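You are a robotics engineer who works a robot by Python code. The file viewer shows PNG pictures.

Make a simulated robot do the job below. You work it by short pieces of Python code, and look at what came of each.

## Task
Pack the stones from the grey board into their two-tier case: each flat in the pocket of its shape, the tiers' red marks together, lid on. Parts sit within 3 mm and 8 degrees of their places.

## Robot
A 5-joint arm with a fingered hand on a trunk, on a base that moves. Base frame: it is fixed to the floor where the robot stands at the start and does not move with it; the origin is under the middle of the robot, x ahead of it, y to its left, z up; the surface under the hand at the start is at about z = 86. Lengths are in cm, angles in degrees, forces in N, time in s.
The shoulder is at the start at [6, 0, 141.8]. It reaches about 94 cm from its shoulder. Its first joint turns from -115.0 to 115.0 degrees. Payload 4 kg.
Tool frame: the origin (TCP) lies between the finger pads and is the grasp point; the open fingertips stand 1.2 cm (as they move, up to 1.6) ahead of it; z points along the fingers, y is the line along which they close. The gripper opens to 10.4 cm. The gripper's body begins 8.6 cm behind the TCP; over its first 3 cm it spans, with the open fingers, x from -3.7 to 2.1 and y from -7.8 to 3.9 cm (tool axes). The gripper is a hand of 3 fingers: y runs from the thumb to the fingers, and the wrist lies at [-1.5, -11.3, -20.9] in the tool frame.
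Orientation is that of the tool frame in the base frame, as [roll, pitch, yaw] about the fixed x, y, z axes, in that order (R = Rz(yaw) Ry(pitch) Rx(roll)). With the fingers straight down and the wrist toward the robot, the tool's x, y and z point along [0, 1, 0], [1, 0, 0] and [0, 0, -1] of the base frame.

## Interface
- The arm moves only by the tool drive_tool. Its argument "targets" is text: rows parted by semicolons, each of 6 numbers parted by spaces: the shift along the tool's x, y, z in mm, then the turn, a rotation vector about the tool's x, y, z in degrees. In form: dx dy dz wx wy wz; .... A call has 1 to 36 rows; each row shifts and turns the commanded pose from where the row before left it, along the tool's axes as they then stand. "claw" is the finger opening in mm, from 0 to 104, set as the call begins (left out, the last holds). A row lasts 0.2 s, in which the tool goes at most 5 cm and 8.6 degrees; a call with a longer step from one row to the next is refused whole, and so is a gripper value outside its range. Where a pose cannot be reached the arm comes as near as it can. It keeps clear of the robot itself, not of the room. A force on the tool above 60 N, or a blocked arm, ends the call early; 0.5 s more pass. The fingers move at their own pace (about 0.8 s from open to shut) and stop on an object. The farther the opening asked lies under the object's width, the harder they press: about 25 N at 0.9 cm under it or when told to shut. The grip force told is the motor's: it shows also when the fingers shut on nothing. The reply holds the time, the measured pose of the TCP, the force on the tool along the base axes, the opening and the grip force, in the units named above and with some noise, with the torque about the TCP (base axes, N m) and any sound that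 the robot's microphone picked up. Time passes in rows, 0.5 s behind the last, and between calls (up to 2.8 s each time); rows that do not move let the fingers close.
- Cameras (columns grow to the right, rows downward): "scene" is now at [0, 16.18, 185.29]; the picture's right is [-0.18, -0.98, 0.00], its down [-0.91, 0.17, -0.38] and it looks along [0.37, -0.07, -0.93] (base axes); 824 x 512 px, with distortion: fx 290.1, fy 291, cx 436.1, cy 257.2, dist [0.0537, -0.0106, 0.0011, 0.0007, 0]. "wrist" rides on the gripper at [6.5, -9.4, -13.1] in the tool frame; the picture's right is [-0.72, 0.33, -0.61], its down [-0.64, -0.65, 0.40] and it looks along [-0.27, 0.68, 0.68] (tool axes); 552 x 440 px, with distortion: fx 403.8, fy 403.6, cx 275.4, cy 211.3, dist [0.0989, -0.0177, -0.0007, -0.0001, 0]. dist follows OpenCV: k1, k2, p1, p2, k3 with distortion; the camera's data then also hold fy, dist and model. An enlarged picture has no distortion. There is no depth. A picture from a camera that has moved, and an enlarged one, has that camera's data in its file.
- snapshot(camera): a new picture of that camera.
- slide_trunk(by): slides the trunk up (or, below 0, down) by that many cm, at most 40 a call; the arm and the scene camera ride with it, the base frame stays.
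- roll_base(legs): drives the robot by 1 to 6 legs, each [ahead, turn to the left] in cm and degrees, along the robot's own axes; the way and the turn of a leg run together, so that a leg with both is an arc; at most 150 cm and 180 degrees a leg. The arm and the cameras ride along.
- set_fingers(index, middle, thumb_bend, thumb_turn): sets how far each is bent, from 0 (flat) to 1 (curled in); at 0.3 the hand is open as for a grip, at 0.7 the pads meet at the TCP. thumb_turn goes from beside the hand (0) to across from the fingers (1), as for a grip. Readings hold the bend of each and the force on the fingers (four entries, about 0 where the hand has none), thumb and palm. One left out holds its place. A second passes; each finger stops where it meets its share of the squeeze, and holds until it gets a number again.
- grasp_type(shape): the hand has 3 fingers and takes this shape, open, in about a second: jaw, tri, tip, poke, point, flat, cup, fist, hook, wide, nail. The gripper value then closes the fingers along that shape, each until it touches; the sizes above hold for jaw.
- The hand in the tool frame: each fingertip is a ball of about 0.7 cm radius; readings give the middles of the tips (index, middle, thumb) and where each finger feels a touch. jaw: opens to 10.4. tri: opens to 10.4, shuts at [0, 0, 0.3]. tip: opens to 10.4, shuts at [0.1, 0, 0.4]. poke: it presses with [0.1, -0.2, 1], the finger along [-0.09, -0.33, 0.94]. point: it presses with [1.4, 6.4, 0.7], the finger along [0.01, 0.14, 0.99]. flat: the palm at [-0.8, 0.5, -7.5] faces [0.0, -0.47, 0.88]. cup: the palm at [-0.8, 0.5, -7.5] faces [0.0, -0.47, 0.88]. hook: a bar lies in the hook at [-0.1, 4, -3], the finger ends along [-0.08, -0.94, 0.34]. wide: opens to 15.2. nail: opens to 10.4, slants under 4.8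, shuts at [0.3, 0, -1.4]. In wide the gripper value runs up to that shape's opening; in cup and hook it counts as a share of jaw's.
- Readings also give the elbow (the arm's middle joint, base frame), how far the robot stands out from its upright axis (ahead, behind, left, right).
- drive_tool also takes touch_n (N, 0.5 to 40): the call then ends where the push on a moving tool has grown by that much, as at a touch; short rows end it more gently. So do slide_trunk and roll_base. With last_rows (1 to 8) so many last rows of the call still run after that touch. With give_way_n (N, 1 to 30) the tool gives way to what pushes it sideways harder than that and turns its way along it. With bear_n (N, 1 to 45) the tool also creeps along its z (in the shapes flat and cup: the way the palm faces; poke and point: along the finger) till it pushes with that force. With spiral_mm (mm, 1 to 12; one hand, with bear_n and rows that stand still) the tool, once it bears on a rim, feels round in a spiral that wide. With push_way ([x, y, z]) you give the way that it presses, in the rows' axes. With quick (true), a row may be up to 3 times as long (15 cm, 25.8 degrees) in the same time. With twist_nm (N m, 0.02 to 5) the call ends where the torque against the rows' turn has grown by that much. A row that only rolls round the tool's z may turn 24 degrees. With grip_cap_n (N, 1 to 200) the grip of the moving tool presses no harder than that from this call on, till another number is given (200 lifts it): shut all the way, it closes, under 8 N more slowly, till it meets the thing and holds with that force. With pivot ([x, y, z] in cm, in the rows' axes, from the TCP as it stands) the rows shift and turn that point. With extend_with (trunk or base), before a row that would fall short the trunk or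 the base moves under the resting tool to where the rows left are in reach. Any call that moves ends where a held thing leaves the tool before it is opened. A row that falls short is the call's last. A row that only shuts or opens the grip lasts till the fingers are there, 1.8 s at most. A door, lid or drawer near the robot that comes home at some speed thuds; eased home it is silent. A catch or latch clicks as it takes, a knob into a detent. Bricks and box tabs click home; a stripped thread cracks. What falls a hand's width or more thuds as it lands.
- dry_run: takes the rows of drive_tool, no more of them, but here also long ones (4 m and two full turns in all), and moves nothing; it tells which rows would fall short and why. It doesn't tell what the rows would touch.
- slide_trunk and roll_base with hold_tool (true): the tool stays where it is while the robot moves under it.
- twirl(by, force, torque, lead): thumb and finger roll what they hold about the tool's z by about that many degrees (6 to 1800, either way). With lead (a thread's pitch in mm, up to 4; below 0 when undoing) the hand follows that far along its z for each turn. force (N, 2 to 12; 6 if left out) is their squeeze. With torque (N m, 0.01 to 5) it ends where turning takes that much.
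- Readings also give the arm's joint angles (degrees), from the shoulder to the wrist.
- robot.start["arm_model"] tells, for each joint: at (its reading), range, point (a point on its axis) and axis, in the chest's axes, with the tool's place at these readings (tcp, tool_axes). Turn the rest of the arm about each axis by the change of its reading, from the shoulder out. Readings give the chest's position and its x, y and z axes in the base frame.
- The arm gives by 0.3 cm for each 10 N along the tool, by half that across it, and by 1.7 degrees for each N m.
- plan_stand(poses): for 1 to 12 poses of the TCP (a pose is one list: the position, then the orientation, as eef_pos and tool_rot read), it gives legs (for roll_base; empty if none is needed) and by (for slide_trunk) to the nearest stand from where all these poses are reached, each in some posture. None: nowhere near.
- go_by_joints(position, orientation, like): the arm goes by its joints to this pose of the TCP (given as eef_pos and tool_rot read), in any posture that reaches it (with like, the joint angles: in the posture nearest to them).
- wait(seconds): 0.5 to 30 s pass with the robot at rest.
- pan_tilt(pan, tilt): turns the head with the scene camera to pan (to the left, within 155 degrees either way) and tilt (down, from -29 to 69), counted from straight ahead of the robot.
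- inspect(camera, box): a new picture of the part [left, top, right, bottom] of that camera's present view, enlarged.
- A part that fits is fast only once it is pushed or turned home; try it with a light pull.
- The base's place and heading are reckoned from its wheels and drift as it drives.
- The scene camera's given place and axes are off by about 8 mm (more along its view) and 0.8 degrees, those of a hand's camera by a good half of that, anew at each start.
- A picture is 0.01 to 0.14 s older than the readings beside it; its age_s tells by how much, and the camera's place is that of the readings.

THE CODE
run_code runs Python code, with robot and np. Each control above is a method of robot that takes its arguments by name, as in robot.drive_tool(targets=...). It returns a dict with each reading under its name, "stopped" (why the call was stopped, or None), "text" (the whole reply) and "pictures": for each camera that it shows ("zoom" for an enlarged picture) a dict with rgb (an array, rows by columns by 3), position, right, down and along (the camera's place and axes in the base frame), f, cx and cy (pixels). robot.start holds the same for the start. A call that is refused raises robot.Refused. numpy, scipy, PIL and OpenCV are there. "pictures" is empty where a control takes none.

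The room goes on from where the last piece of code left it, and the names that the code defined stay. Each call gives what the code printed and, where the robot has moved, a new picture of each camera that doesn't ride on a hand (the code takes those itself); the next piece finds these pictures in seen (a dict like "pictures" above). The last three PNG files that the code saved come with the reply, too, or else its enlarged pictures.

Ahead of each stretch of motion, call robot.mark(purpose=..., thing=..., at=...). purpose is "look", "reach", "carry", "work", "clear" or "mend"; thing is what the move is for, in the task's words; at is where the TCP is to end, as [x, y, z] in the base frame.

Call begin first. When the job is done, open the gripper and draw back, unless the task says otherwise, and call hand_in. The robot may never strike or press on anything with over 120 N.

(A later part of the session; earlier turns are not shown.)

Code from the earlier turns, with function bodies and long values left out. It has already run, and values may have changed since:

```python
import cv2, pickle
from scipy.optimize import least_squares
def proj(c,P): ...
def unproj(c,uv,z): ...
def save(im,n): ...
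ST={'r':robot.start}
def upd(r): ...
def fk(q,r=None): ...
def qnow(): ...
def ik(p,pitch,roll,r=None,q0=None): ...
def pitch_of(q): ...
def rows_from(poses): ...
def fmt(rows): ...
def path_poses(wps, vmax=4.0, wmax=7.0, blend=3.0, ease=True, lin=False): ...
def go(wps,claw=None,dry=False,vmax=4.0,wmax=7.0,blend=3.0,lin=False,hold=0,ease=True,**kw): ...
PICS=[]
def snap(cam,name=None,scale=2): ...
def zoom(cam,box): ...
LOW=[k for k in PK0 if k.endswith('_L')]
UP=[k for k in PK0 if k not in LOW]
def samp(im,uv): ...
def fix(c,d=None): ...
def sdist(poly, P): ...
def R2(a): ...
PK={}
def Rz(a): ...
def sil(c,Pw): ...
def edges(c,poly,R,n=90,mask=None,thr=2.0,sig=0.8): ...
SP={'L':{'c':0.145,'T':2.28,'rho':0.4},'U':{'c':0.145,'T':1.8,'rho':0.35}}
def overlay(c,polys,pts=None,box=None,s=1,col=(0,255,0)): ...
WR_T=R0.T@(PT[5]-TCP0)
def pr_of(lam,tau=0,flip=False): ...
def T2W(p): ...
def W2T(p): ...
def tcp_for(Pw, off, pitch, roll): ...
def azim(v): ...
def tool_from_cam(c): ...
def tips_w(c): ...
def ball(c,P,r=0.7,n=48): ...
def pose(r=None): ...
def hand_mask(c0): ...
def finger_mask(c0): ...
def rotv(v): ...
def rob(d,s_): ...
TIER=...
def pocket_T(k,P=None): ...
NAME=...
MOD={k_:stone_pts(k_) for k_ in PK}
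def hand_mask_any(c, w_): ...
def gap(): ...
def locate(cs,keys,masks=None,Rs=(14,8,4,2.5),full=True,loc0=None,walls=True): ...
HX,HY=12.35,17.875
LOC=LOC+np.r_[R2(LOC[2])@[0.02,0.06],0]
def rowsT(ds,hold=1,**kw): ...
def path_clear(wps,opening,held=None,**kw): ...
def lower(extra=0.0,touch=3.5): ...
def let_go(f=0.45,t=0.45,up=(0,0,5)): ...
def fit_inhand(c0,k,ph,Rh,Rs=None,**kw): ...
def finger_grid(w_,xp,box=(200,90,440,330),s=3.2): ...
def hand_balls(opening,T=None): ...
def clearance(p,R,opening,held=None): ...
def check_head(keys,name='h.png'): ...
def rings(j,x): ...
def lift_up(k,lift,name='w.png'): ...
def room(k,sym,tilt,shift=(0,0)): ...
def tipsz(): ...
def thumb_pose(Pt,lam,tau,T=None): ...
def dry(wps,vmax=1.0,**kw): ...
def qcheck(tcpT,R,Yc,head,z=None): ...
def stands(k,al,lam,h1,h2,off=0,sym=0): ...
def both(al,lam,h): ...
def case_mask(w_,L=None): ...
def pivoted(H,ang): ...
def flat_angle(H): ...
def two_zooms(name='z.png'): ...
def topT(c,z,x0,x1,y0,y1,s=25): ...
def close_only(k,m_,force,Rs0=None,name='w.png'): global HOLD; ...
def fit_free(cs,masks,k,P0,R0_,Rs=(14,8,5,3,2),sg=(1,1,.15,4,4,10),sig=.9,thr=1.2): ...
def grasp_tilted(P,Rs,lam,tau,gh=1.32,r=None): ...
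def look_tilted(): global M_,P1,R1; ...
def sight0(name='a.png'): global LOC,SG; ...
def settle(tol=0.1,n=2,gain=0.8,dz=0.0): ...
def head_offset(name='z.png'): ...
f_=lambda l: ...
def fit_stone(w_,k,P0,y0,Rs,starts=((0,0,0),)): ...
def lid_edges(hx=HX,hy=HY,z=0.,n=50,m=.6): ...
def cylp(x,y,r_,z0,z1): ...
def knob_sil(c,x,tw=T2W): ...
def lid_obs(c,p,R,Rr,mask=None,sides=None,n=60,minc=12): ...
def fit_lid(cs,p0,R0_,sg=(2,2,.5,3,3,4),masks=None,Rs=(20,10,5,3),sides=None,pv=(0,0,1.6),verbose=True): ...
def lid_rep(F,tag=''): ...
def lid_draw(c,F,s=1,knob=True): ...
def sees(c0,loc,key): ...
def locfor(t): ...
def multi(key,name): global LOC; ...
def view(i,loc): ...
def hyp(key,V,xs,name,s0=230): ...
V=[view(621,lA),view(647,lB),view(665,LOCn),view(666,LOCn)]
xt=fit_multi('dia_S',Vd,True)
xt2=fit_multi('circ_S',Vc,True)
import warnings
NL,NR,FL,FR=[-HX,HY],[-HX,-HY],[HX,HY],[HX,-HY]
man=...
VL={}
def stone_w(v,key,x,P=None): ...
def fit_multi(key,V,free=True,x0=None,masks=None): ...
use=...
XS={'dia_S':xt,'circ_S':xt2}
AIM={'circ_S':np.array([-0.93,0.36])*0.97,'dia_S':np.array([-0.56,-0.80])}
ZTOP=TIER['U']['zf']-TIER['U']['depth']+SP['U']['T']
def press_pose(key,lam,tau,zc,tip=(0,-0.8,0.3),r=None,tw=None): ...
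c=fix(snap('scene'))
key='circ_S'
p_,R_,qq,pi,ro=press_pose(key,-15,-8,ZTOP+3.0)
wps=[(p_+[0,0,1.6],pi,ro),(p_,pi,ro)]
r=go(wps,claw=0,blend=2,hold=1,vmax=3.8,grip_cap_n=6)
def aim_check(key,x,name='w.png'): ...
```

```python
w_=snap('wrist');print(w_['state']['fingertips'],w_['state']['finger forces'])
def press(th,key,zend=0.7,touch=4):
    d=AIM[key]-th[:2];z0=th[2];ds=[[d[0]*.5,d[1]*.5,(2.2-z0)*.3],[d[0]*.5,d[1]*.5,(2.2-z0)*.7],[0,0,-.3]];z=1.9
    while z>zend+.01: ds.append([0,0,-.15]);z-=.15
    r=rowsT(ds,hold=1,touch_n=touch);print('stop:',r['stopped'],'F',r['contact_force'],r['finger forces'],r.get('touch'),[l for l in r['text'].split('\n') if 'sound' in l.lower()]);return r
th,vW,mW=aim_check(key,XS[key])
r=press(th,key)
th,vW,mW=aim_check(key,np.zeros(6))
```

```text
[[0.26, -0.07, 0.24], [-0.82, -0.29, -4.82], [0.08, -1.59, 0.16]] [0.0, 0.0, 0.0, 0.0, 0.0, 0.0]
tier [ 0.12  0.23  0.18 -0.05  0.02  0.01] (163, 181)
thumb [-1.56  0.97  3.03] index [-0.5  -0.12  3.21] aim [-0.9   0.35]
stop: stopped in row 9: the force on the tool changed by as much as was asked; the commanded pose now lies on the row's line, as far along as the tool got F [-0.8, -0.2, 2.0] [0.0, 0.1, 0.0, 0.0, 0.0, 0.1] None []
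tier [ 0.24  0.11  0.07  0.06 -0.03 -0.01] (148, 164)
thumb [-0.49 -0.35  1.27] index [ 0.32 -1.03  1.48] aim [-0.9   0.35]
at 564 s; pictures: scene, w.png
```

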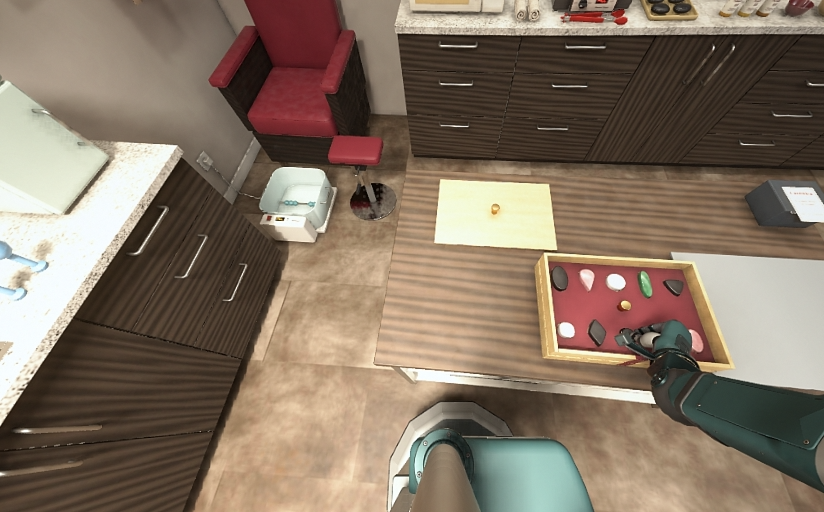

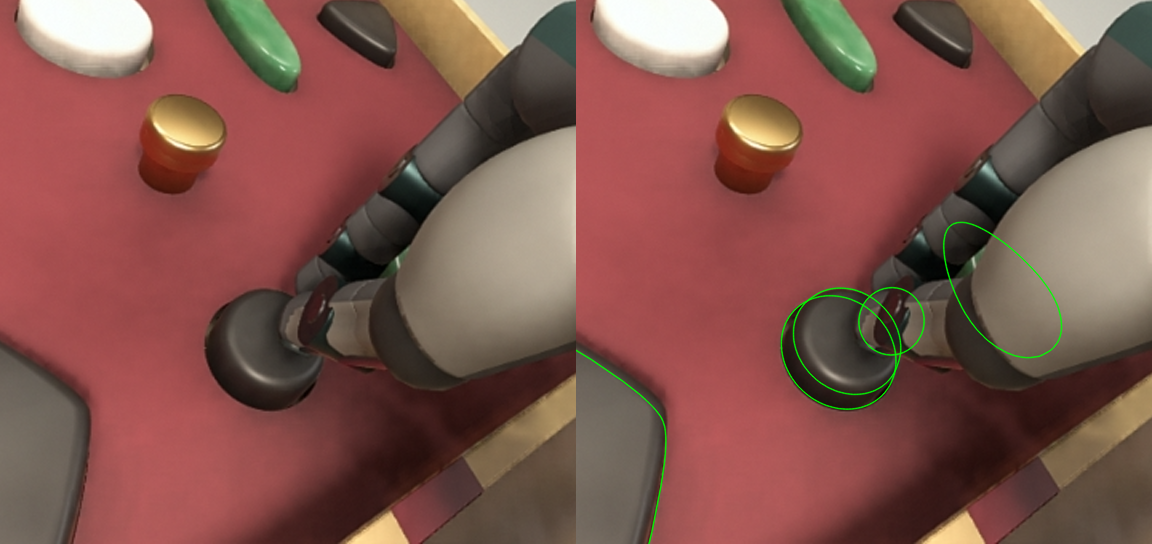

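```python
w_=snap('wrist');st=w_['state'];print(st['time_s'],st['fingertips'],st['finger forces'],st['contact_force'],st['gripper_width'],st['grip_force'],st.get('touch'))
th,vW,mW=aim_check(key,np.zeros(6),'w.png')
S=snap('scene');u,v=proj(fix(S),T2W(pocket_T(key,np.zeros((1,2)))[0]));z_=fix(zoom('scene',[u-68,v-42,u+68,v+43]));mS=hand_mask_any(z_,w_)
vS=(z_,locate([z_],UP,[cv2.dilate(mS,np.ones((7,7),np.uint8))],Rs=(10,6,4,2.5)));print(vS[1]['x'],vS[1]['n'])
save(z_['rgb'],'z.png')
for x0 in (np.zeros(6),XS[key]): fit_multi(key,[vW],True,x0,[mW])
hyp(key,[vW],[np.zeros(6),XS[key]],'m1.png',s0=200)
```

```text
563.6 [[0.16, 0.22, 0.41], [-0.82, -0.29, -4.82], [-0.1, -0.83, 0.41]] [0.0, 0.1, 0.0, 0.0, 0.0, 0.1] [-0.8, -0.2, 2.0] 0.02 6.0 None
tier [ 0.21  0.11  0.17  0.08 -0.01 -0.01] (150, 159)
thumb [-0.47 -0.34  1.26] index [ 0.34 -1.02  1.47] aim [-0.9   0.35]
[ 0.01 -0.09  0.    0.09 -0.01 -0.05] (90, 111)
circ_S free [-0.01 -0.01  0.01 -0.06 -0.14  0.14] [(20, 0.0, 0.1)]
circ_S free [-0.   -0.    0.01 -0.03 -0.15  0.15] [(20, 0.0, 0.07)]
at 571 s; pictures: w.png, z.png, m1.png
```

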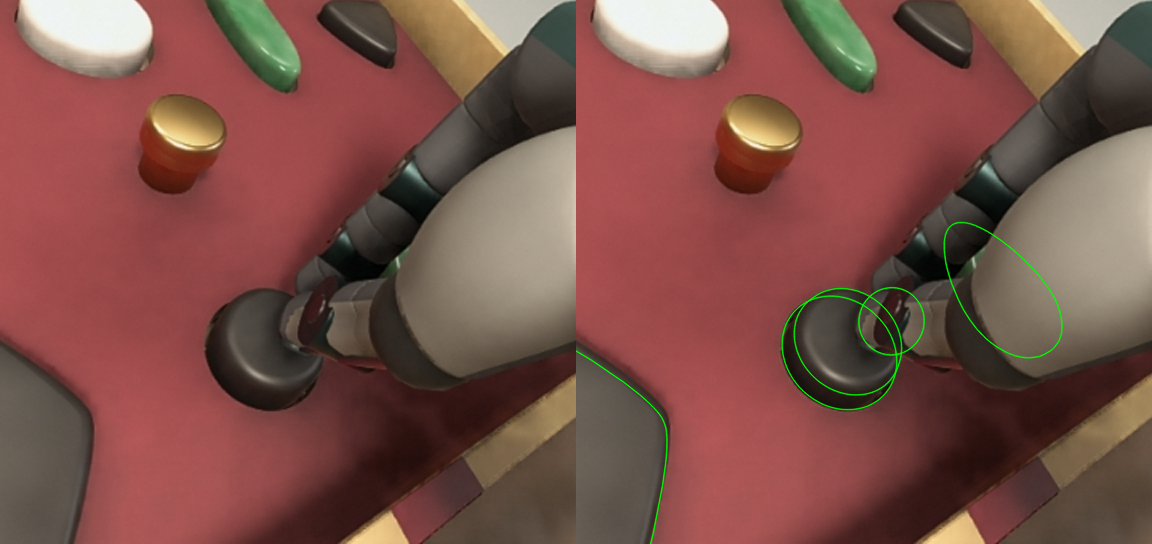

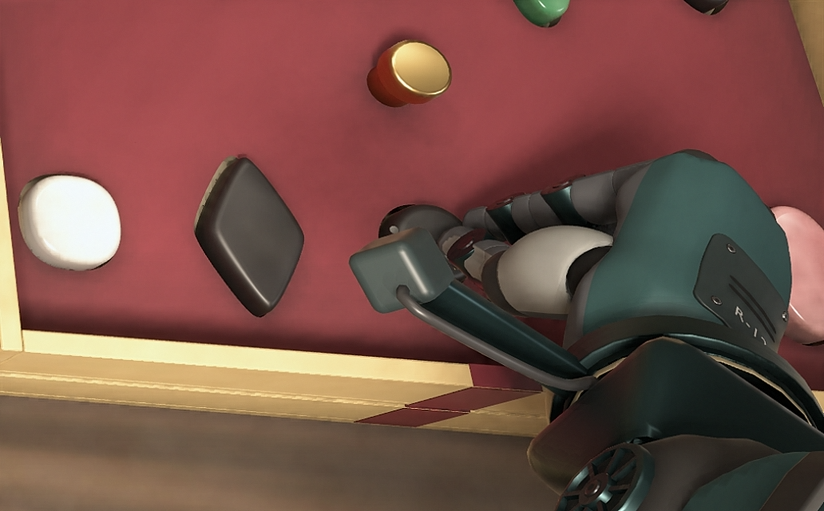

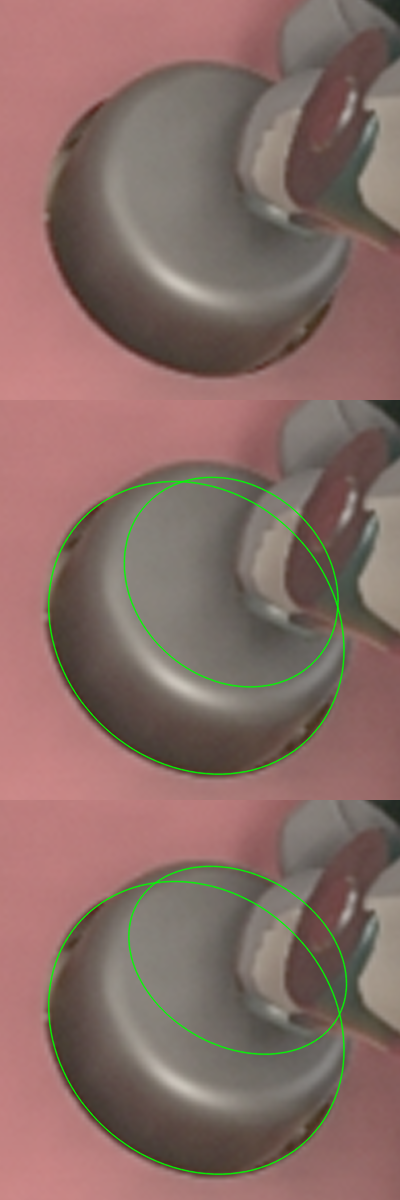

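```python
r=upd(robot.snapshot(camera='wrist')) if False else ST['r']
key='dia_S';p_,R_,qq,pi,ro=press_pose(key,-15,-8,ZTOP+2.7,tip=(-0.05,-0.83,0.38),tw=vW[1]['tw'])
p,_=pose();wps=[(p+[0,0,1.7],pi,ro),(p_+[0,0,0.4],pi,ro),(p_,pi,ro)];print(path_clear(wps,None,blend=1))
robot.mark(purpose='mend',thing=NAME[key],at=[float(v) for v in p_-[0,0,1.5]])
r=go(wps,blend=1,hold=1,vmax=2.5);print(r['fingertips'],r['finger forces'],r['contact_force'])
th,vW,mW=aim_check(key,XS[key],'w.png')
fit_multi(key,[vW],True,XS[key],[mW])
```

```text
((3.16, 'near', 6), np.float64(0.0), np.float64(137.0))
[[0.16, 0.22, 0.41], [-0.86, -0.47, -5.14], [-0.08, -0.92, 0.29]] [0.1, 0.0, 0.1, 0.0, 0.0, 0.0] [0.5, 0.4, -0.7]
tier [ 0.03  0.09  0.11  0.09  0.03 -0.04] (154, 169)
thumb [-0.6  -0.91  2.62] index [ 0.36 -1.57  2.73] aim [-0.56 -0.8 ]
dia_S free [-0.05 -0.12 -0.   -0.8   0.55 -0.08] [(56, -0.01, 0.18)]
at 574 s; pictures: scene, w.png
```

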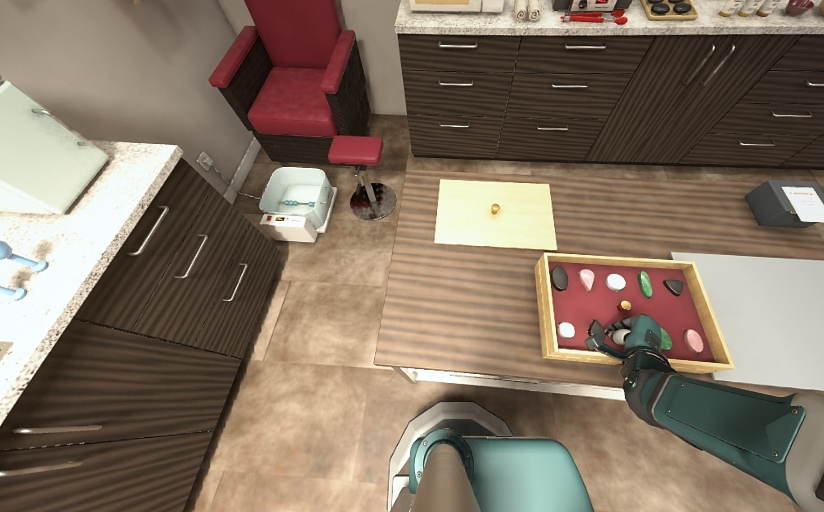

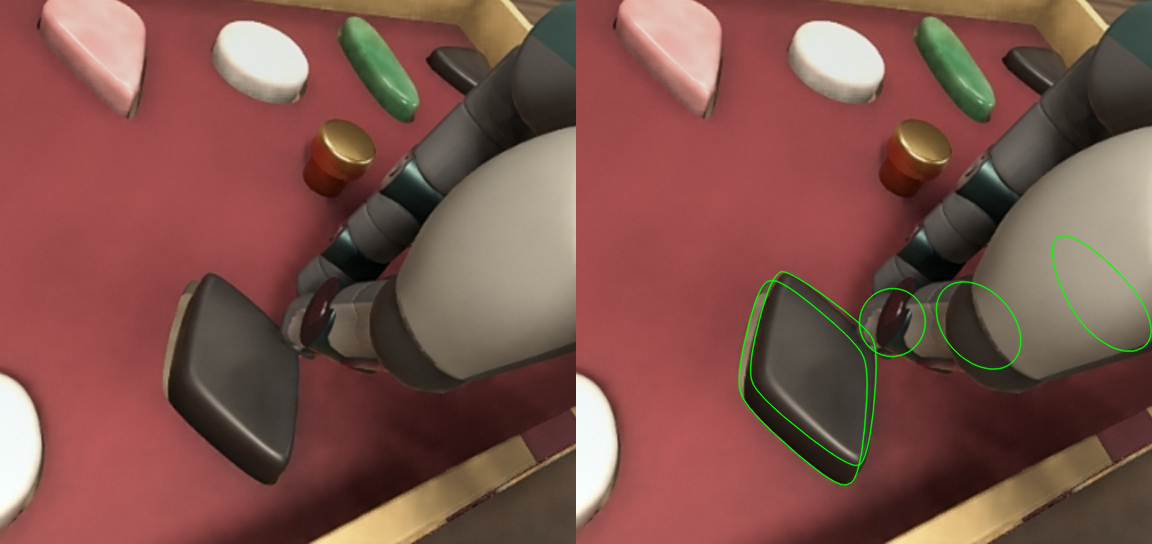

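```python
fit_multi(key,[V[3]],True);fit_multi(key,[vS],True,XS[key],[mS])
xj=fit_multi(key,[vS,vW],True,XS[key],[mS,mW]);fit_multi(key,[vS,vW],False,None,[mS,mW])
hyp(key,[V[3],vS,vW],[xj,XS[key]],'m1.png',s0=200)
```

```text
dia_S free [-0.1  -0.19  0.19 -1.59 -5.7   5.83] [(65, 0.0, 0.13)]
dia_S free [-0.05 -0.11  0.02 -0.72  0.45 -0.01] [(70, -0.01, 0.15)]
dia_S free [-0.07 -0.08  0.06 -1.04  0.84  0.63] [(70, -0.02, 0.17), (55, 0.03, 0.21)]
dia_S flat [-0.05 -0.13  0.   -0.83  0.   -0.  ] [(70, -0.06, 0.16), (55, 0.11, 0.21)]
at 574 s; pictures: m1.png
```

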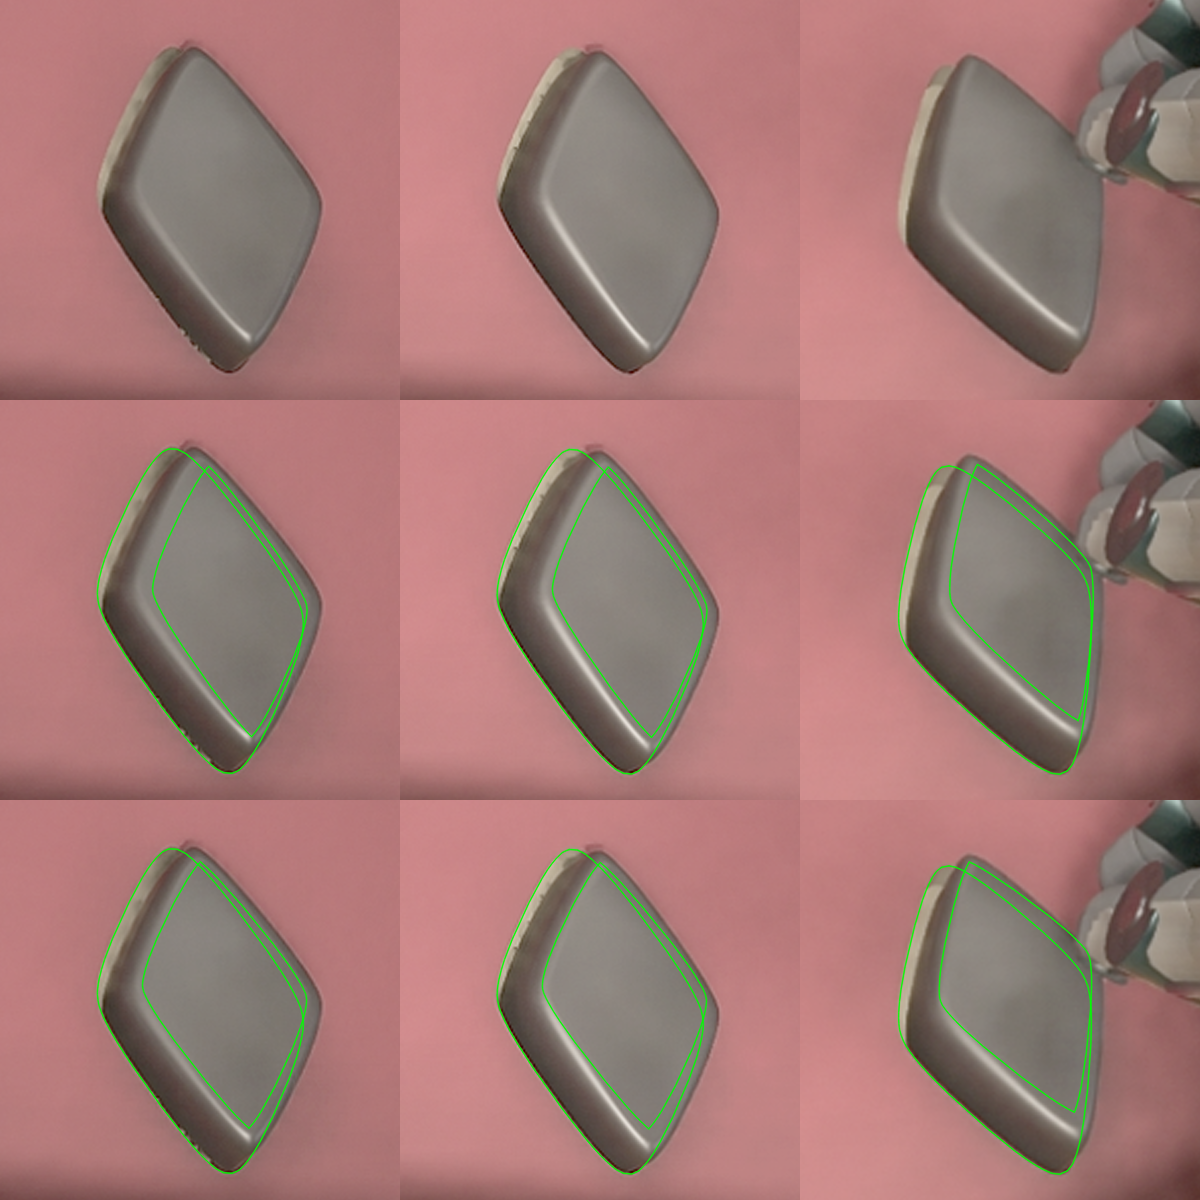

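```python
def lid_zoom(ctrW,m=2.0):
    S=snap('scene');c=fix(S);P=proj(c,ctrW+np.array([[sx*(HX+m),sy*(HY+m),0] for sx in(-1,1) for sy in(-1,1)])@Rz(LOC[2]).T);l,t_=np.maximum(P.min(0),0);r_,b_=np.minimum(P.max(0),[823,511])
    return fix(zoom('scene',[l,t_,r_,b_]))
cL2=lid_zoom(T2W([30.2,29.0,86.7]))
F0=fit_lid([cL2],T2W([30.2,29.0,86.73]),Rz(LOC[2]),sg=(2,2,.05,.05,.05,3),Rs=(12,6,3));lid_rep(F0)
ZL=86.63
KW=np.r_[F0['p'][:2],ZL]
pi0,ro0,_=pr_of(0,0)
pg,Rg,qg,e=tcp_for(KW+[0,0,1.9],np.array([0.08,0,0]),pi0,0.0);print(qg,e,azim(Rg[:,1])-LOC[2])
p,_=pose();q=qnow();hov=pg+[0,0,4.6]
wps=[(p+[0,0,3.4],pitch_of(q),q[6]),(np.r_[(p+(hov-p)*.6)[:2],98.2],pitch_of(q)+(pi0-pitch_of(q))*.7,q[6]*.3),(hov,pi0,0.0)]
print(path_clear(wps,0.0,blend=3),path_clear(wps[:],6.0,blend=3))
print(path_poses(wps,4,7,3)[1].shape)
```

```text
[('s', 'near', 60, [-2.3, -0.0]), ('s', 'left', 60, [0.1, 0.2]), ('s', 'far', 60, [0.0, -0.2]), ('s', 'right', 60, [0.1, 0.2])]
 lid at [30.15 29.01 86.76] tilt x,y, yaw [-0.02  0.01  0.  ]
[-85.11  76.78   0.    40.06   0.    26.16   0.  ] 2.208271437235808e-11 0.08666197007126097
((2.77, 'far', 5), np.float64(0.0), np.float64(137.6)) ((1.97, 'near', 5), np.float64(0.0), np.float64(137.6))
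(13, 7)
at 574 s; pictures: 1126_zoom.png
```

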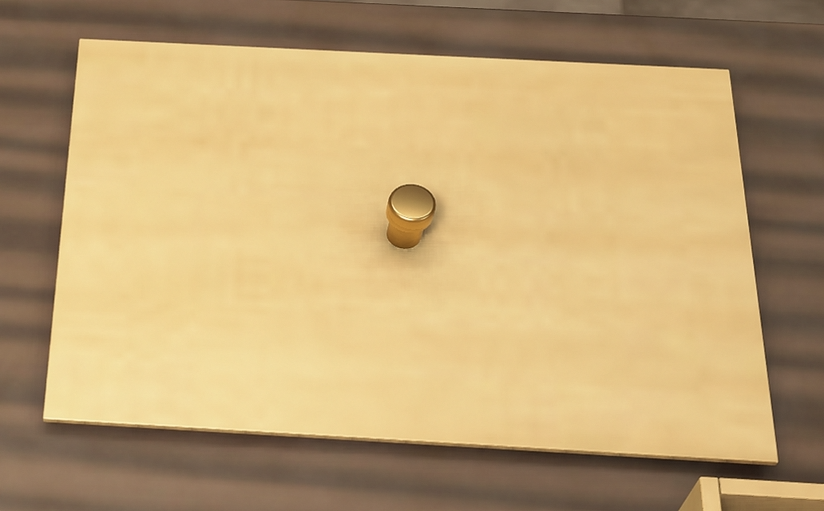

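```python
robot.mark(purpose='reach',thing='lid',at=[float(v) for v in pg])
r=go(wps,claw=60,blend=3,vmax=4.0,hold=0);print(r['stopped'],r['contact_force'],W2T(pose()[0]),qnow())
r=upd(robot.grasp_type(shape='jaw'));SHAPE='jaw';print(r['fingertips'],r['finger forces'])
w_=snap('wrist');wH=w_;save(w_['rgb'],'w.png')
S=snap('scene');res_={}
for j in UP:
    u,v=proj(fix(S),T2W(pocket_T(j,np.zeros((1,2)))[0]));c=fix(zoom('scene',[u-68,v-42,u+68,v+43]));v_=(c,locate([c],UP,None,Rs=(8,5,3,2.5)));res_[j]=(v_,fit_multi(j,[v_],True))
hyp('circ_S',[V[3],res_['circ_S'][0]],[res_['circ_S'][1]],'m1.png',s0=200)
```

```text
None [-0.1, -0.8, -0.3] [30.17 28.83 92.68] [-85.1  72.6   0.   41.    0.   29.8   0.1]
[[0.61, 5.83, 0.26], [-1.14, 5.28, 0.4], [0.0, -5.84, 0.26]] [0.0, 0.0, 0.1, 0.0, 0.0, 0.0]
oval_M free [0. 0. 0. 0. 0. 0.] [(0, nan, nan)]
drop free [-0.02 -0.06  0.08  2.78 -0.61  1.64] [(44, -0.09, 0.83)]
circ_M free [ 0.05  0.03  0.07 -0.16 -0.43  0.29] [(60, 0.0, 0.14)]
long_S free [ 0.03  0.01 -0.01 -1.26  1.64 -0.22] [(66, -0.0, 0.34)]
tri_S free [ 0.    0.06 -0.13 -0.46 -1.82  1.04] [(51, 0.0, 0.14)]
sq_S free [0. 0. 0. 0. 0. 0.] [(0, nan, nan)]
dia_S free [-0.12 -0.03 -0.08 -1.77  7.37 11.96] [(14, 0.61, 1.3)]
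circ_S free [ 0.04 -0.03  0.06 -0.18 -0.9  -0.44] [(58, -0.0, 0.1)]
egg_S free [-0.02  0.    0.01  0.83 -0.43  0.21] [(61, 0.01, 0.16)]
oval_S free [ 0.04 -0.03  0.05 -0.93  0.2   0.83] [(69, -0.0, 0.19)]
at 578 s; pictures: scene, w.png, m1.png
```

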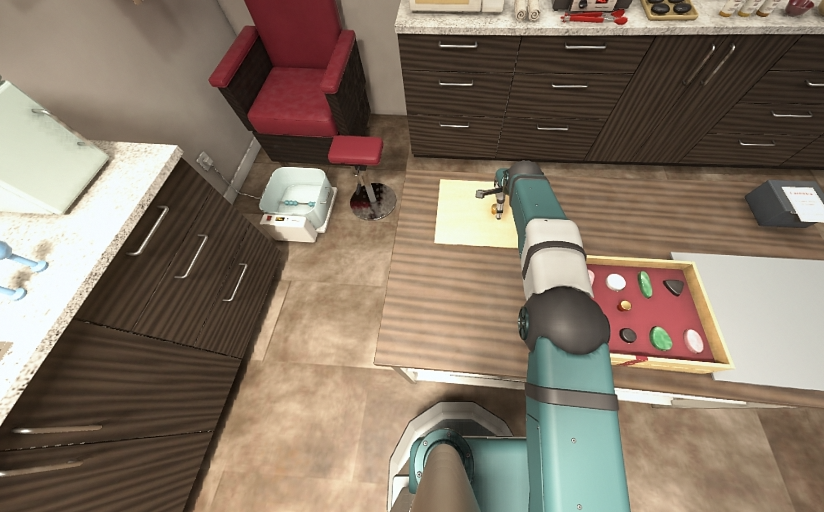

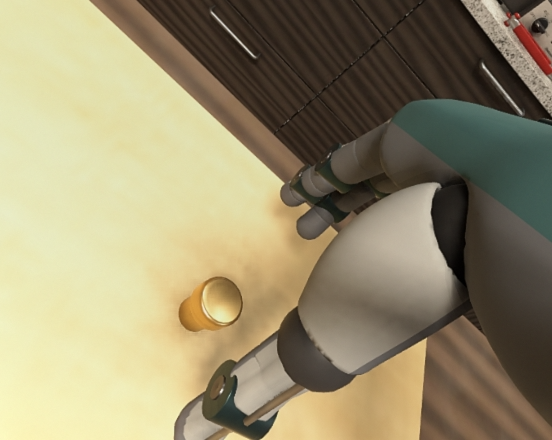

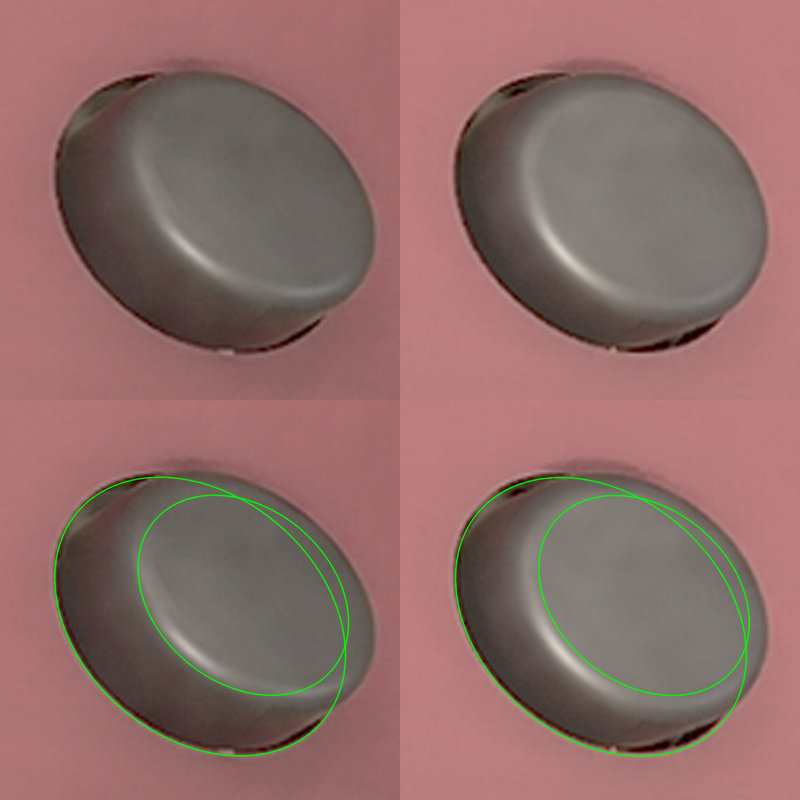

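```python
def jaw_mask(c0):
    c=fix(c0);p,R=tool_from_cam(c0);im=c0['rgb'].astype(int)
    gold=(im[...,0]-im[...,2]>55)&(im[...,0]>110)
    m=np.zeros((440,552),np.uint8);cv2.fillPoly(m,[np.array([(552,110),(425,92),(385,112),(300,160),(272,190),(290,245),(272,320),(215,360),(165,420),(165,440),(270,440),(365,390),(470,320),(520,425),(552,435)],np.int32)],1)
    return m
def knob_edges(c,p,R,Rr,mask=None):
    s1=sil(c,cylp(0,0,.9,0,1.84)@R.T+p);s2=sil(c,np.vstack([cylp(0,0,1.22,1.95,2.55),cylp(0,0,1.08,1.82,2.7)])@R.T+p)
    e1=edges(c,s1,Rr,n=80,mask=mask,thr=1.5,sig=.7);e2=edges(c,s2,Rr,n=100,mask=mask,thr=1.5,sig=.7)
    return e1[sdist(s2,e1)>2],e2[sdist(s1,e2)>2]
def knob_sils(c,p,R): return sil(c,cylp(0,0,.9,0,1.84)@R.T+p),sil(c,np.vstack([cylp(0,0,1.22,1.95,2.55),cylp(0,0,1.08,1.82,2.7)])@R.T+p)
def fit_lid2(cs,p0,R0_,sg=(2,2,.5,3,3,4),masks=None,Rs=(20,10,5,3),sides=None,knob=(0,),kmask=None,pv=(0,0,1.6),verbose=True,wt=None):
    pv=np.array(pv,float);sg=np.array(sg,float);x=np.zeros(6);A=Rz(LOC[2])
    def ps(x): R=rotv(A@x[3:])@R0_;return p0+R0_@pv+A@x[:3]-R@pv,R
    for Rr in Rs:
        ob=[];kb=[]
        for i,c in enumerate(cs):
            ob+=lid_obs(c,*ps(x),Rr,None if masks is None else masks[i],sides and sides[i])
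            if i in knob: kb.append((c,*knob_edges(c,*ps(x),min(Rr,6),kmask)))
        def f(x):
            p,R=ps(x);o=[((E-proj(c,P@R.T+p))*nr).sum(1) for c,P,nr,E,_ in ob]
            for c,e1,e2 in kb: s1,s2=knob_sils(c,p,R);o+=[sdist(s1,e1) if len(e1) else np.zeros(0),sdist(s2,e2) if len(e2) else np.zeros(0)]
            return o
        x=least_squares(lambda x:np.r_[rob(np.concatenate(f(x)),max(Rr/5,.5))/2,x/sg],x,x_scale=[1,1,1,3,3,3]).x
    if verbose: print('  ',[(nm,len(d),np.round([np.median(v) for v in np.array_split(d,2)],1).tolist()) for nm,d in zip([o[0]['cam'][0]+' '+o[4] for o in ob]+['stem','head']*len(kb),f(x))])
    p,R=ps(x);return dict(p=p,R=R,x=x,ob=ob,kb=kb)
cw=fix(wH);mH=jaw_mask(wH)
Fa=fit_lid2([cw],KW,F0['R'],sg=(1,1,.4,.2,.2,1),masks=[mH],Rs=(16,10,6,4,3),kmask=mH);lid_rep(Fa,'free z')
Fb=fit_lid2([cw],KW,F0['R'],sg=(1,1,.01,.2,.2,1),masks=[mH],Rs=(16,10,6,4,3),kmask=mH);lid_rep(Fb,'z fixed')
pt_,Rt=tool_from_cam(wH);print('tool',W2T(pt_),'knob base in tool',Rt.T@(Fa['p']-pt_),Rt.T@(Fb['p']-pt_))
im=lid_draw(cw,Fa,s=2)
for c,e1,e2 in Fa['kb']:
    for e in np.vstack([e1,e2]): cv2.circle(im,(int(e[0]*2+.5),int(e[1]*2+.5)),1,(255,0,255),-1)
save(im,'w.png')
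```

```text
[('w right', 15, [-0.2, 0.0]), ('stem', 32, [0.0, 0.6]), ('head', 74, [0.1, 0.1])]
free z lid at [30.29 29.1  86.76] tilt x,y, yaw [0.05 0.04 0.27]
   [('w right', 15, [0.1, -0.0]), ('stem', 32, [0.3, 1.2]), ('head', 74, [0.2, 0.1])]
z fixed lid at [30.38 29.04 86.63] tilt x,y, yaw [-0.04  0.01 -0.15]
tool [30.42 28.91 92.8 ] knob base in tool [ 0.2  -0.11  6.04] [ 0.14 -0.02  6.17]
at 578 s; pictures: w.png
```

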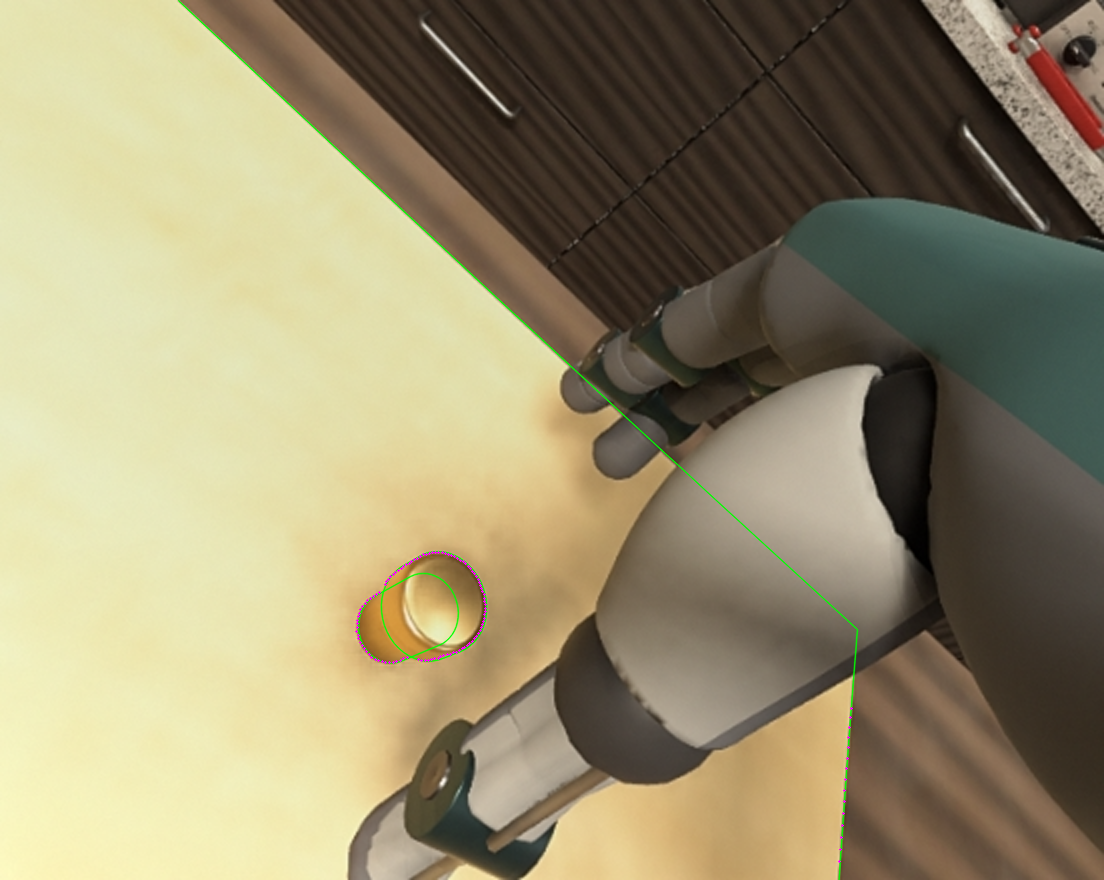

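```python
def line_edges(c,Pw,Nw,Rr,pol=1,minc=12):
    if '_g' not in c: c['_g']=cv2.GaussianBlur(c['rgb'].astype(np.float32),(0,0),0.7)
    u=proj(c,Pw);d=np.gradient(u,axis=0);d/=np.linalg.norm(d,axis=1)[:,None];nr=np.c_[d[:,1],-d[:,0]];nr*=np.sign(((proj(c,Pw+.1*Nw)-u)*nr).sum(1))[:,None]
    h,w=c['rgb'].shape[:2];ts=np.arange(-Rr-2,Rr+2.01,.25);E=[];I=[]
    for i in range(len(u)):
        if not(Rr+4<u[i,0]<w-Rr-4 and Rr+4<u[i,1]<h-Rr-4): continue
        pr=np.mean([samp(c['_g'],(u[i]+k_*d[i])[None]+ts[:,None]*nr[i]) for k_ in(-2,-1,0,1,2)],0)
        if (pr[:,0]<pr[:,2]*1.15).any(): continue   # arm or board
        g=-pol*(pr[8:,:2].mean(1)-pr[:-8,:2].mean(1));j=g.argmax()
        if g[j]<minc or j<2 or j>len(g)-3: continue
        w_=np.clip(g[max(0,j-4):j+5]-0.6*g[j],0,None);t_=(ts[4:-4][max(0,j-4):j+5]*w_).sum()/w_.sum()
        E.append(u[i]+t_*nr[i]);I.append(i)
    return np.array(E).reshape(-1,2),np.array(I,int),nr
Fa=fit_lid2([cw],KW,F0['R'],sg=(1,1,.4,.2,.2,1),masks=[mH],Rs=(16,10,6,4,3),kmask=mH);lid_rep(Fa,'free z')
Fc=fit_lid2([cw],KW,F0['R'],sg=(1,1,.4,2,2,2),masks=[mH],Rs=(16,10,6,4,3),kmask=mH);lid_rep(Fc,'all free')
print('knob base in tool',Rt.T@(Fa['p']-pt_),Rt.T@(Fc['p']-pt_),'tool tilt',np.degrees(Rt[:2,2]))
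B_,rr=hand_balls(4.4);print(B_[:6],rr[:6])
```

```text
[('w far', 26, [-0.1, 0.0]), ('w right', 15, [-0.1, 0.0]), ('stem', 32, [0.1, 0.6]), ('head', 74, [0.2, 0.2])]
free z lid at [30.3  29.09 86.73] tilt x,y, yaw [0.02 0.07 0.17]
   [('w far', 26, [0.0, -0.0]), ('w right', 15, [-0.1, 0.2]), ('stem', 32, [-0.1, 0.3]), ('head', 74, [-0.1, 0.0])]
all free lid at [30.24 29.13 86.83] tilt x,y, yaw [0.16 0.4  0.16]
knob base in tool [ 0.19 -0.1   6.07] [ 0.23 -0.16  5.96] tool tilt [-0.17 -0.08]
[[ 0.6   2.9   0.42]
 [ 0.59  4.15 -0.45]
 [ 0.57  4.52 -1.58]
 [ 0.55  4.89 -2.7 ]
 [ 0.55  4.19 -6.  ]
 [ 0.   -3.    0.3 ]] [0.72 0.87 0.87 0.9  1.   0.88]
at 578 s; pictures: none, as the robot has not moved
```

```python
KG=np.array([0.08,-0.05,1.88])
d=Fa['p']-Rt@KG-pt_;print(d)
p,_=pose();q=qnow()
ps,qs,e=path_poses([(p+[d[0],d[1],d[2]+2.0],pi0,0.0),(p+d,pi0,0.0)],1.2,7,1,True,True);ps[0]=(p,fk(q)[1])
r=upd(robot.drive_tool(targets=fmt(rows_from(ps)+[np.zeros(6)]),claw=42,touch_n=5));print(r['stopped'],r['contact_force'],r['finger forces'],r['fingertips'])
def see_lid_w(F,sg=(.5,.5,.4,.2,.2,1),Rs=(12,8,5,3),name='w.png',knob=(0,)):
    w_=snap('wrist');c=fix(w_);p,R=tool_from_cam(w_);m=jaw_mask2(w_)
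    G_=fit_lid2([c],F['p'],F['R'],sg=sg,masks=[m],Rs=Rs,kmask=m,knob=knob);lid_rep(G_,'wrist:')
    G_.update(w=w_,c=c,m=m,tp=p,tR=R,pt=R.T@(G_['p']-p),Rt=R.T@G_['R']);print('knob base in tool',G_['pt'])
    if name:
        im=lid_draw(c,G_,s=2)
        for _,e1,e2 in G_['kb']:
            for e in np.vstack([e1,e2]): cv2.circle(im,(int(e[0]*2+.5),int(e[1]*2+.5)),1,(255,0,255),-1)
        save(im,name)
    return G_
def jaw_mask2(w_):
    c=fix(w_);p,R=tool_from_cam(w_);T=np.array(w_['state']['fingertips']);m=hand_mask(w_)|finger_mask(w_)
    for t_ in T[:2]: cv2.fillConvexPoly(m,np.round(cv2.convexHull(np.vstack([ball(c,p+R@t_,.8),ball(c,p+R@(t_+[0,1.4,-.9]),1.0),ball(c,p+R@(t_+[0,2.5,-3.1]),1.1),[[400,130]]]).astype(np.float32))[:,0]).astype(np.int32),1)
    return m
F1=see_lid_w(Fa)
```

```text
[-0.07  0.1  -4.19]
None [-0.1, 0.5, 0.8] [0.1, 0.1, 0.1, 0.0, 0.1, 0.0] [[0.62, 2.83, 0.45], [-1.09, 2.83, 0.36], [-0.01, -2.88, 0.26]]
   [('w far', 20, [-0.0, -0.0]), ('w right', 22, [-0.1, 0.2]), ('stem', 26, [-0.0, 0.2]), ('head', 51, [0.4, -0.1])]
wrist: lid at [30.23 28.99 86.79] tilt x,y, yaw [0.04 0.09 0.11]
knob base in tool [ 0.12 -0.06  1.9 ]
at 580 s; pictures: scene, w.png
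```

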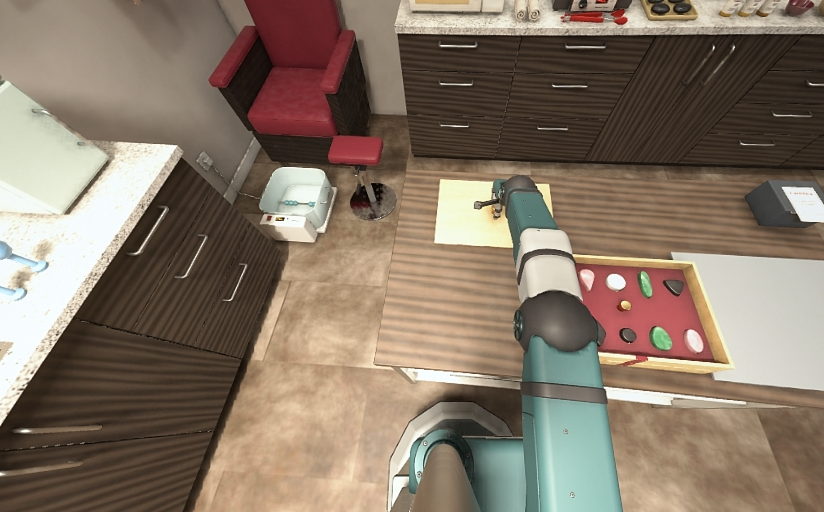

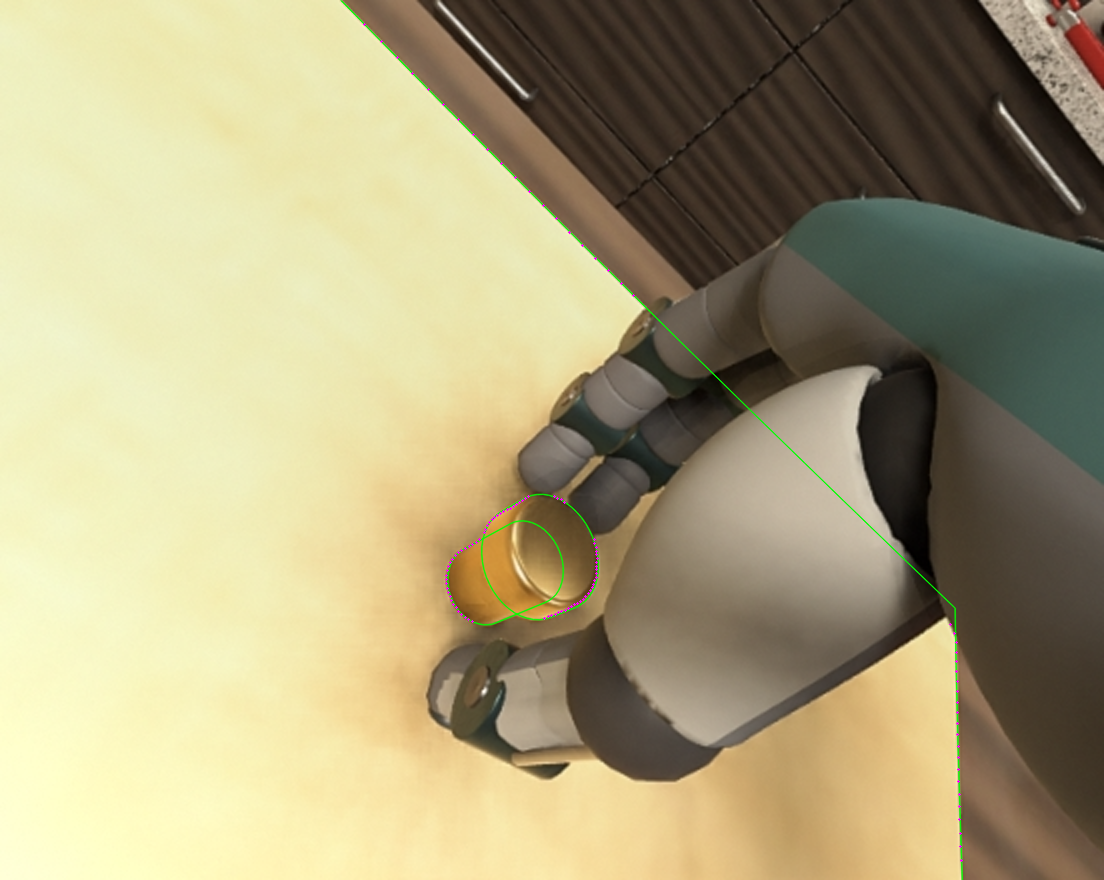

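```python
r=upd(robot.drive_tool(targets='0 0 0 0 0 0',claw=0,grip_cap_n=17));print(r['gripper_width'],r['finger forces'],r.get('touch'),r['fingertips'],r['contact_force'])
if r['finger forces'][4]<10:
    r=upd(robot.wait(seconds=0.5));print(r['gripper_width'],r['finger forces'],r.get('touch'),r['fingertips'],r['contact_force'])
F2=see_lid_w(F1,sg=(.5,.5,.3,2,2,3))
```

```text
1.28 [1.5, 0.9, 0.1, 0.0, 0.8, 0.1] [[0.56, 0.81, 0.09], [-0.6, 0.33, 0.2], [0.07, -1.24, -0.19]] [[0.61, 1.36, 0.38], [-1.0, 0.74, 0.39], [-0.05, -1.94, 0.3]] [0.8, 0.1, 0.5]
1.1 [7.2, 2.1, 0.1, 0.1, 9.4, 0.0] [[0.46, 0.8, 0.16], [-0.68, 0.48, -0.14], [0.09, -1.31, -0.19]] [[0.71, 1.2, 0.37], [-1.08, 0.42, 0.3], [0.06, -1.64, 0.27]] [-0.8, -1.1, 0.3]
   [('w far', 21, [0.0, 0.0]), ('w right', 21, [-0.0, 0.0]), ('stem', 18, [-0.0, 0.0]), ('head', 1, [1.5, nan])]
wrist: lid at [30.12 29.11 86.77] tilt x,y, yaw [0.09 0.05 0.04]
knob base in tool [ 0.13 -0.05  1.76]
at 582 s; pictures: scene, w.png
```

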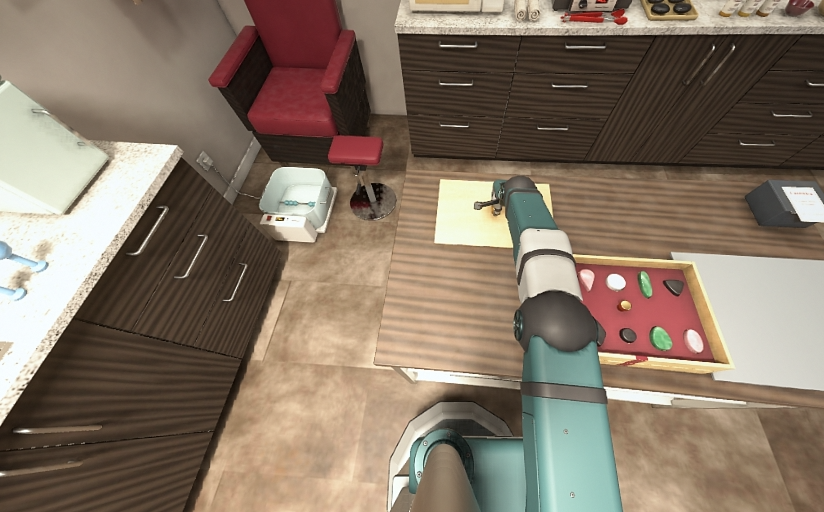

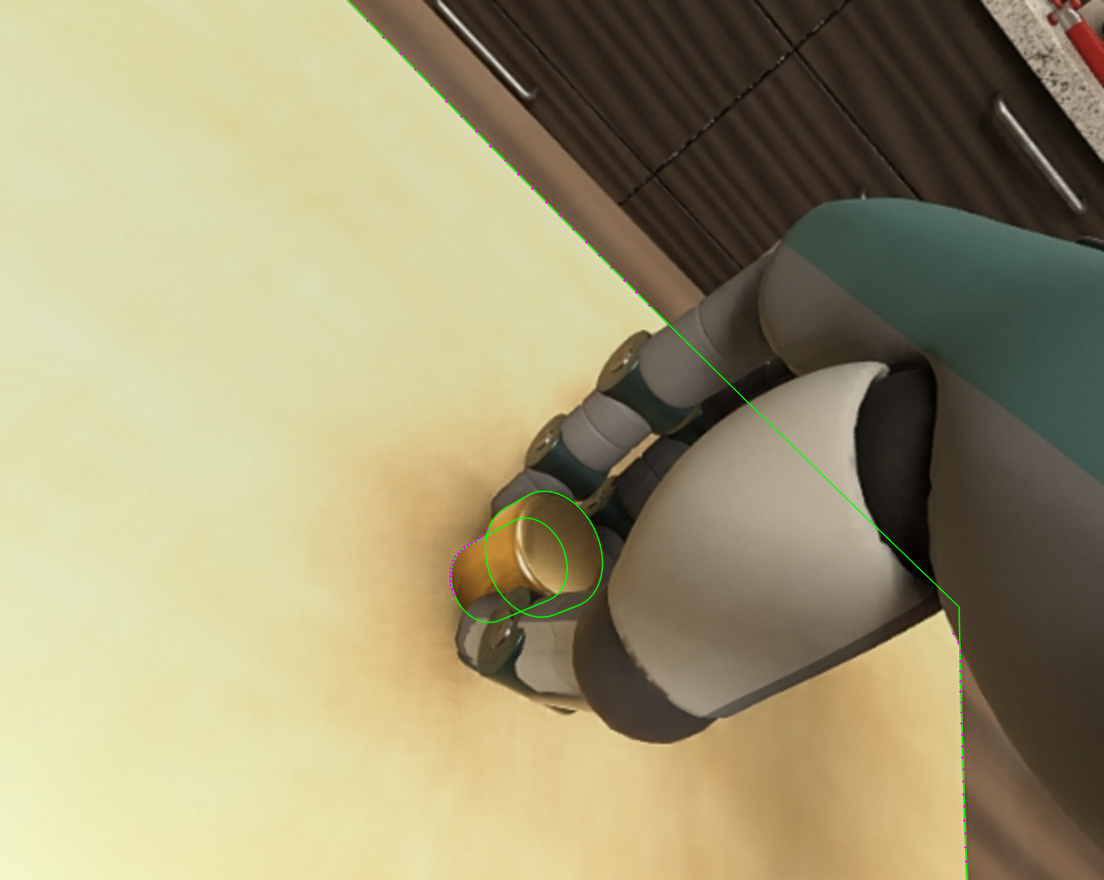

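```python
robot.mark(purpose='carry',thing='lid',at=[float(v) for v in T2W([0.03,-0.15,96.4])])
r=rowsT([[0,0,0],[0,0,.3],[0,0,.5],[0,0,.5]],hold=2);print(r['stopped'],r['gripper_width'],r['finger forces'],r.get('touch'),r['fingertips'],r['contact_force'],r['moment'])
def pred(G_):
    w_=snap('wrist');p,R=tool_from_cam(w_);return dict(p=p+R@G_['pt'],R=R@G_['Rt'])
F3=see_lid_w(pred(F2),sg=(.15,.15,.2,3,3,4),Rs=(24,14,8,5,3))
cH=lid_zoom(F3['p']);Fh=fit_lid([cH],F3['p'],F3['R'],sg=(.4,.4,.15,3,3,4),Rs=(12,6,3));lid_rep(Fh,'head:');save(lid_draw(cH,Fh,knob=False),'l.png')
```

```text
None 0.99 [12.4, 4.3, 0.1, 0.0, 13.5, 0.0] [[0.6, 0.99, -0.05], [-0.56, 0.47, -0.04], [0.07, -1.13, -0.32]] [[0.67, 1.23, 0.35], [-1.08, 0.42, 0.3], [-0.06, -1.39, 0.13]] [-0.1, 0.5, -5.1] [0.0, -0.01, -0.01]
   [('w far', 23, [-0.0, -0.0]), ('w right', 21, [0.0, -0.0]), ('stem', 21, [-0.0, -0.1]), ('head', 2, [1.6, 1.5])]
wrist: lid at [30.29 29.1  88.19] tilt x,y, yaw [-1.05  3.59  3.45]
knob base in tool [ 0.14 -0.05  1.74]
   [('s', 'near', 38, [-0.0, 0.0]), ('s', 'left', 60, [-0.0, 0.0]), ('s', 'far', 37, [0.0, -0.0]), ('s', 'right', 35, [-0.1, 0.0])]
head: lid at [30.22 29.18 88.13] tilt x,y, yaw [-1.26  3.46  3.38]
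at 583 s; pictures: scene, w.png, l.png
```

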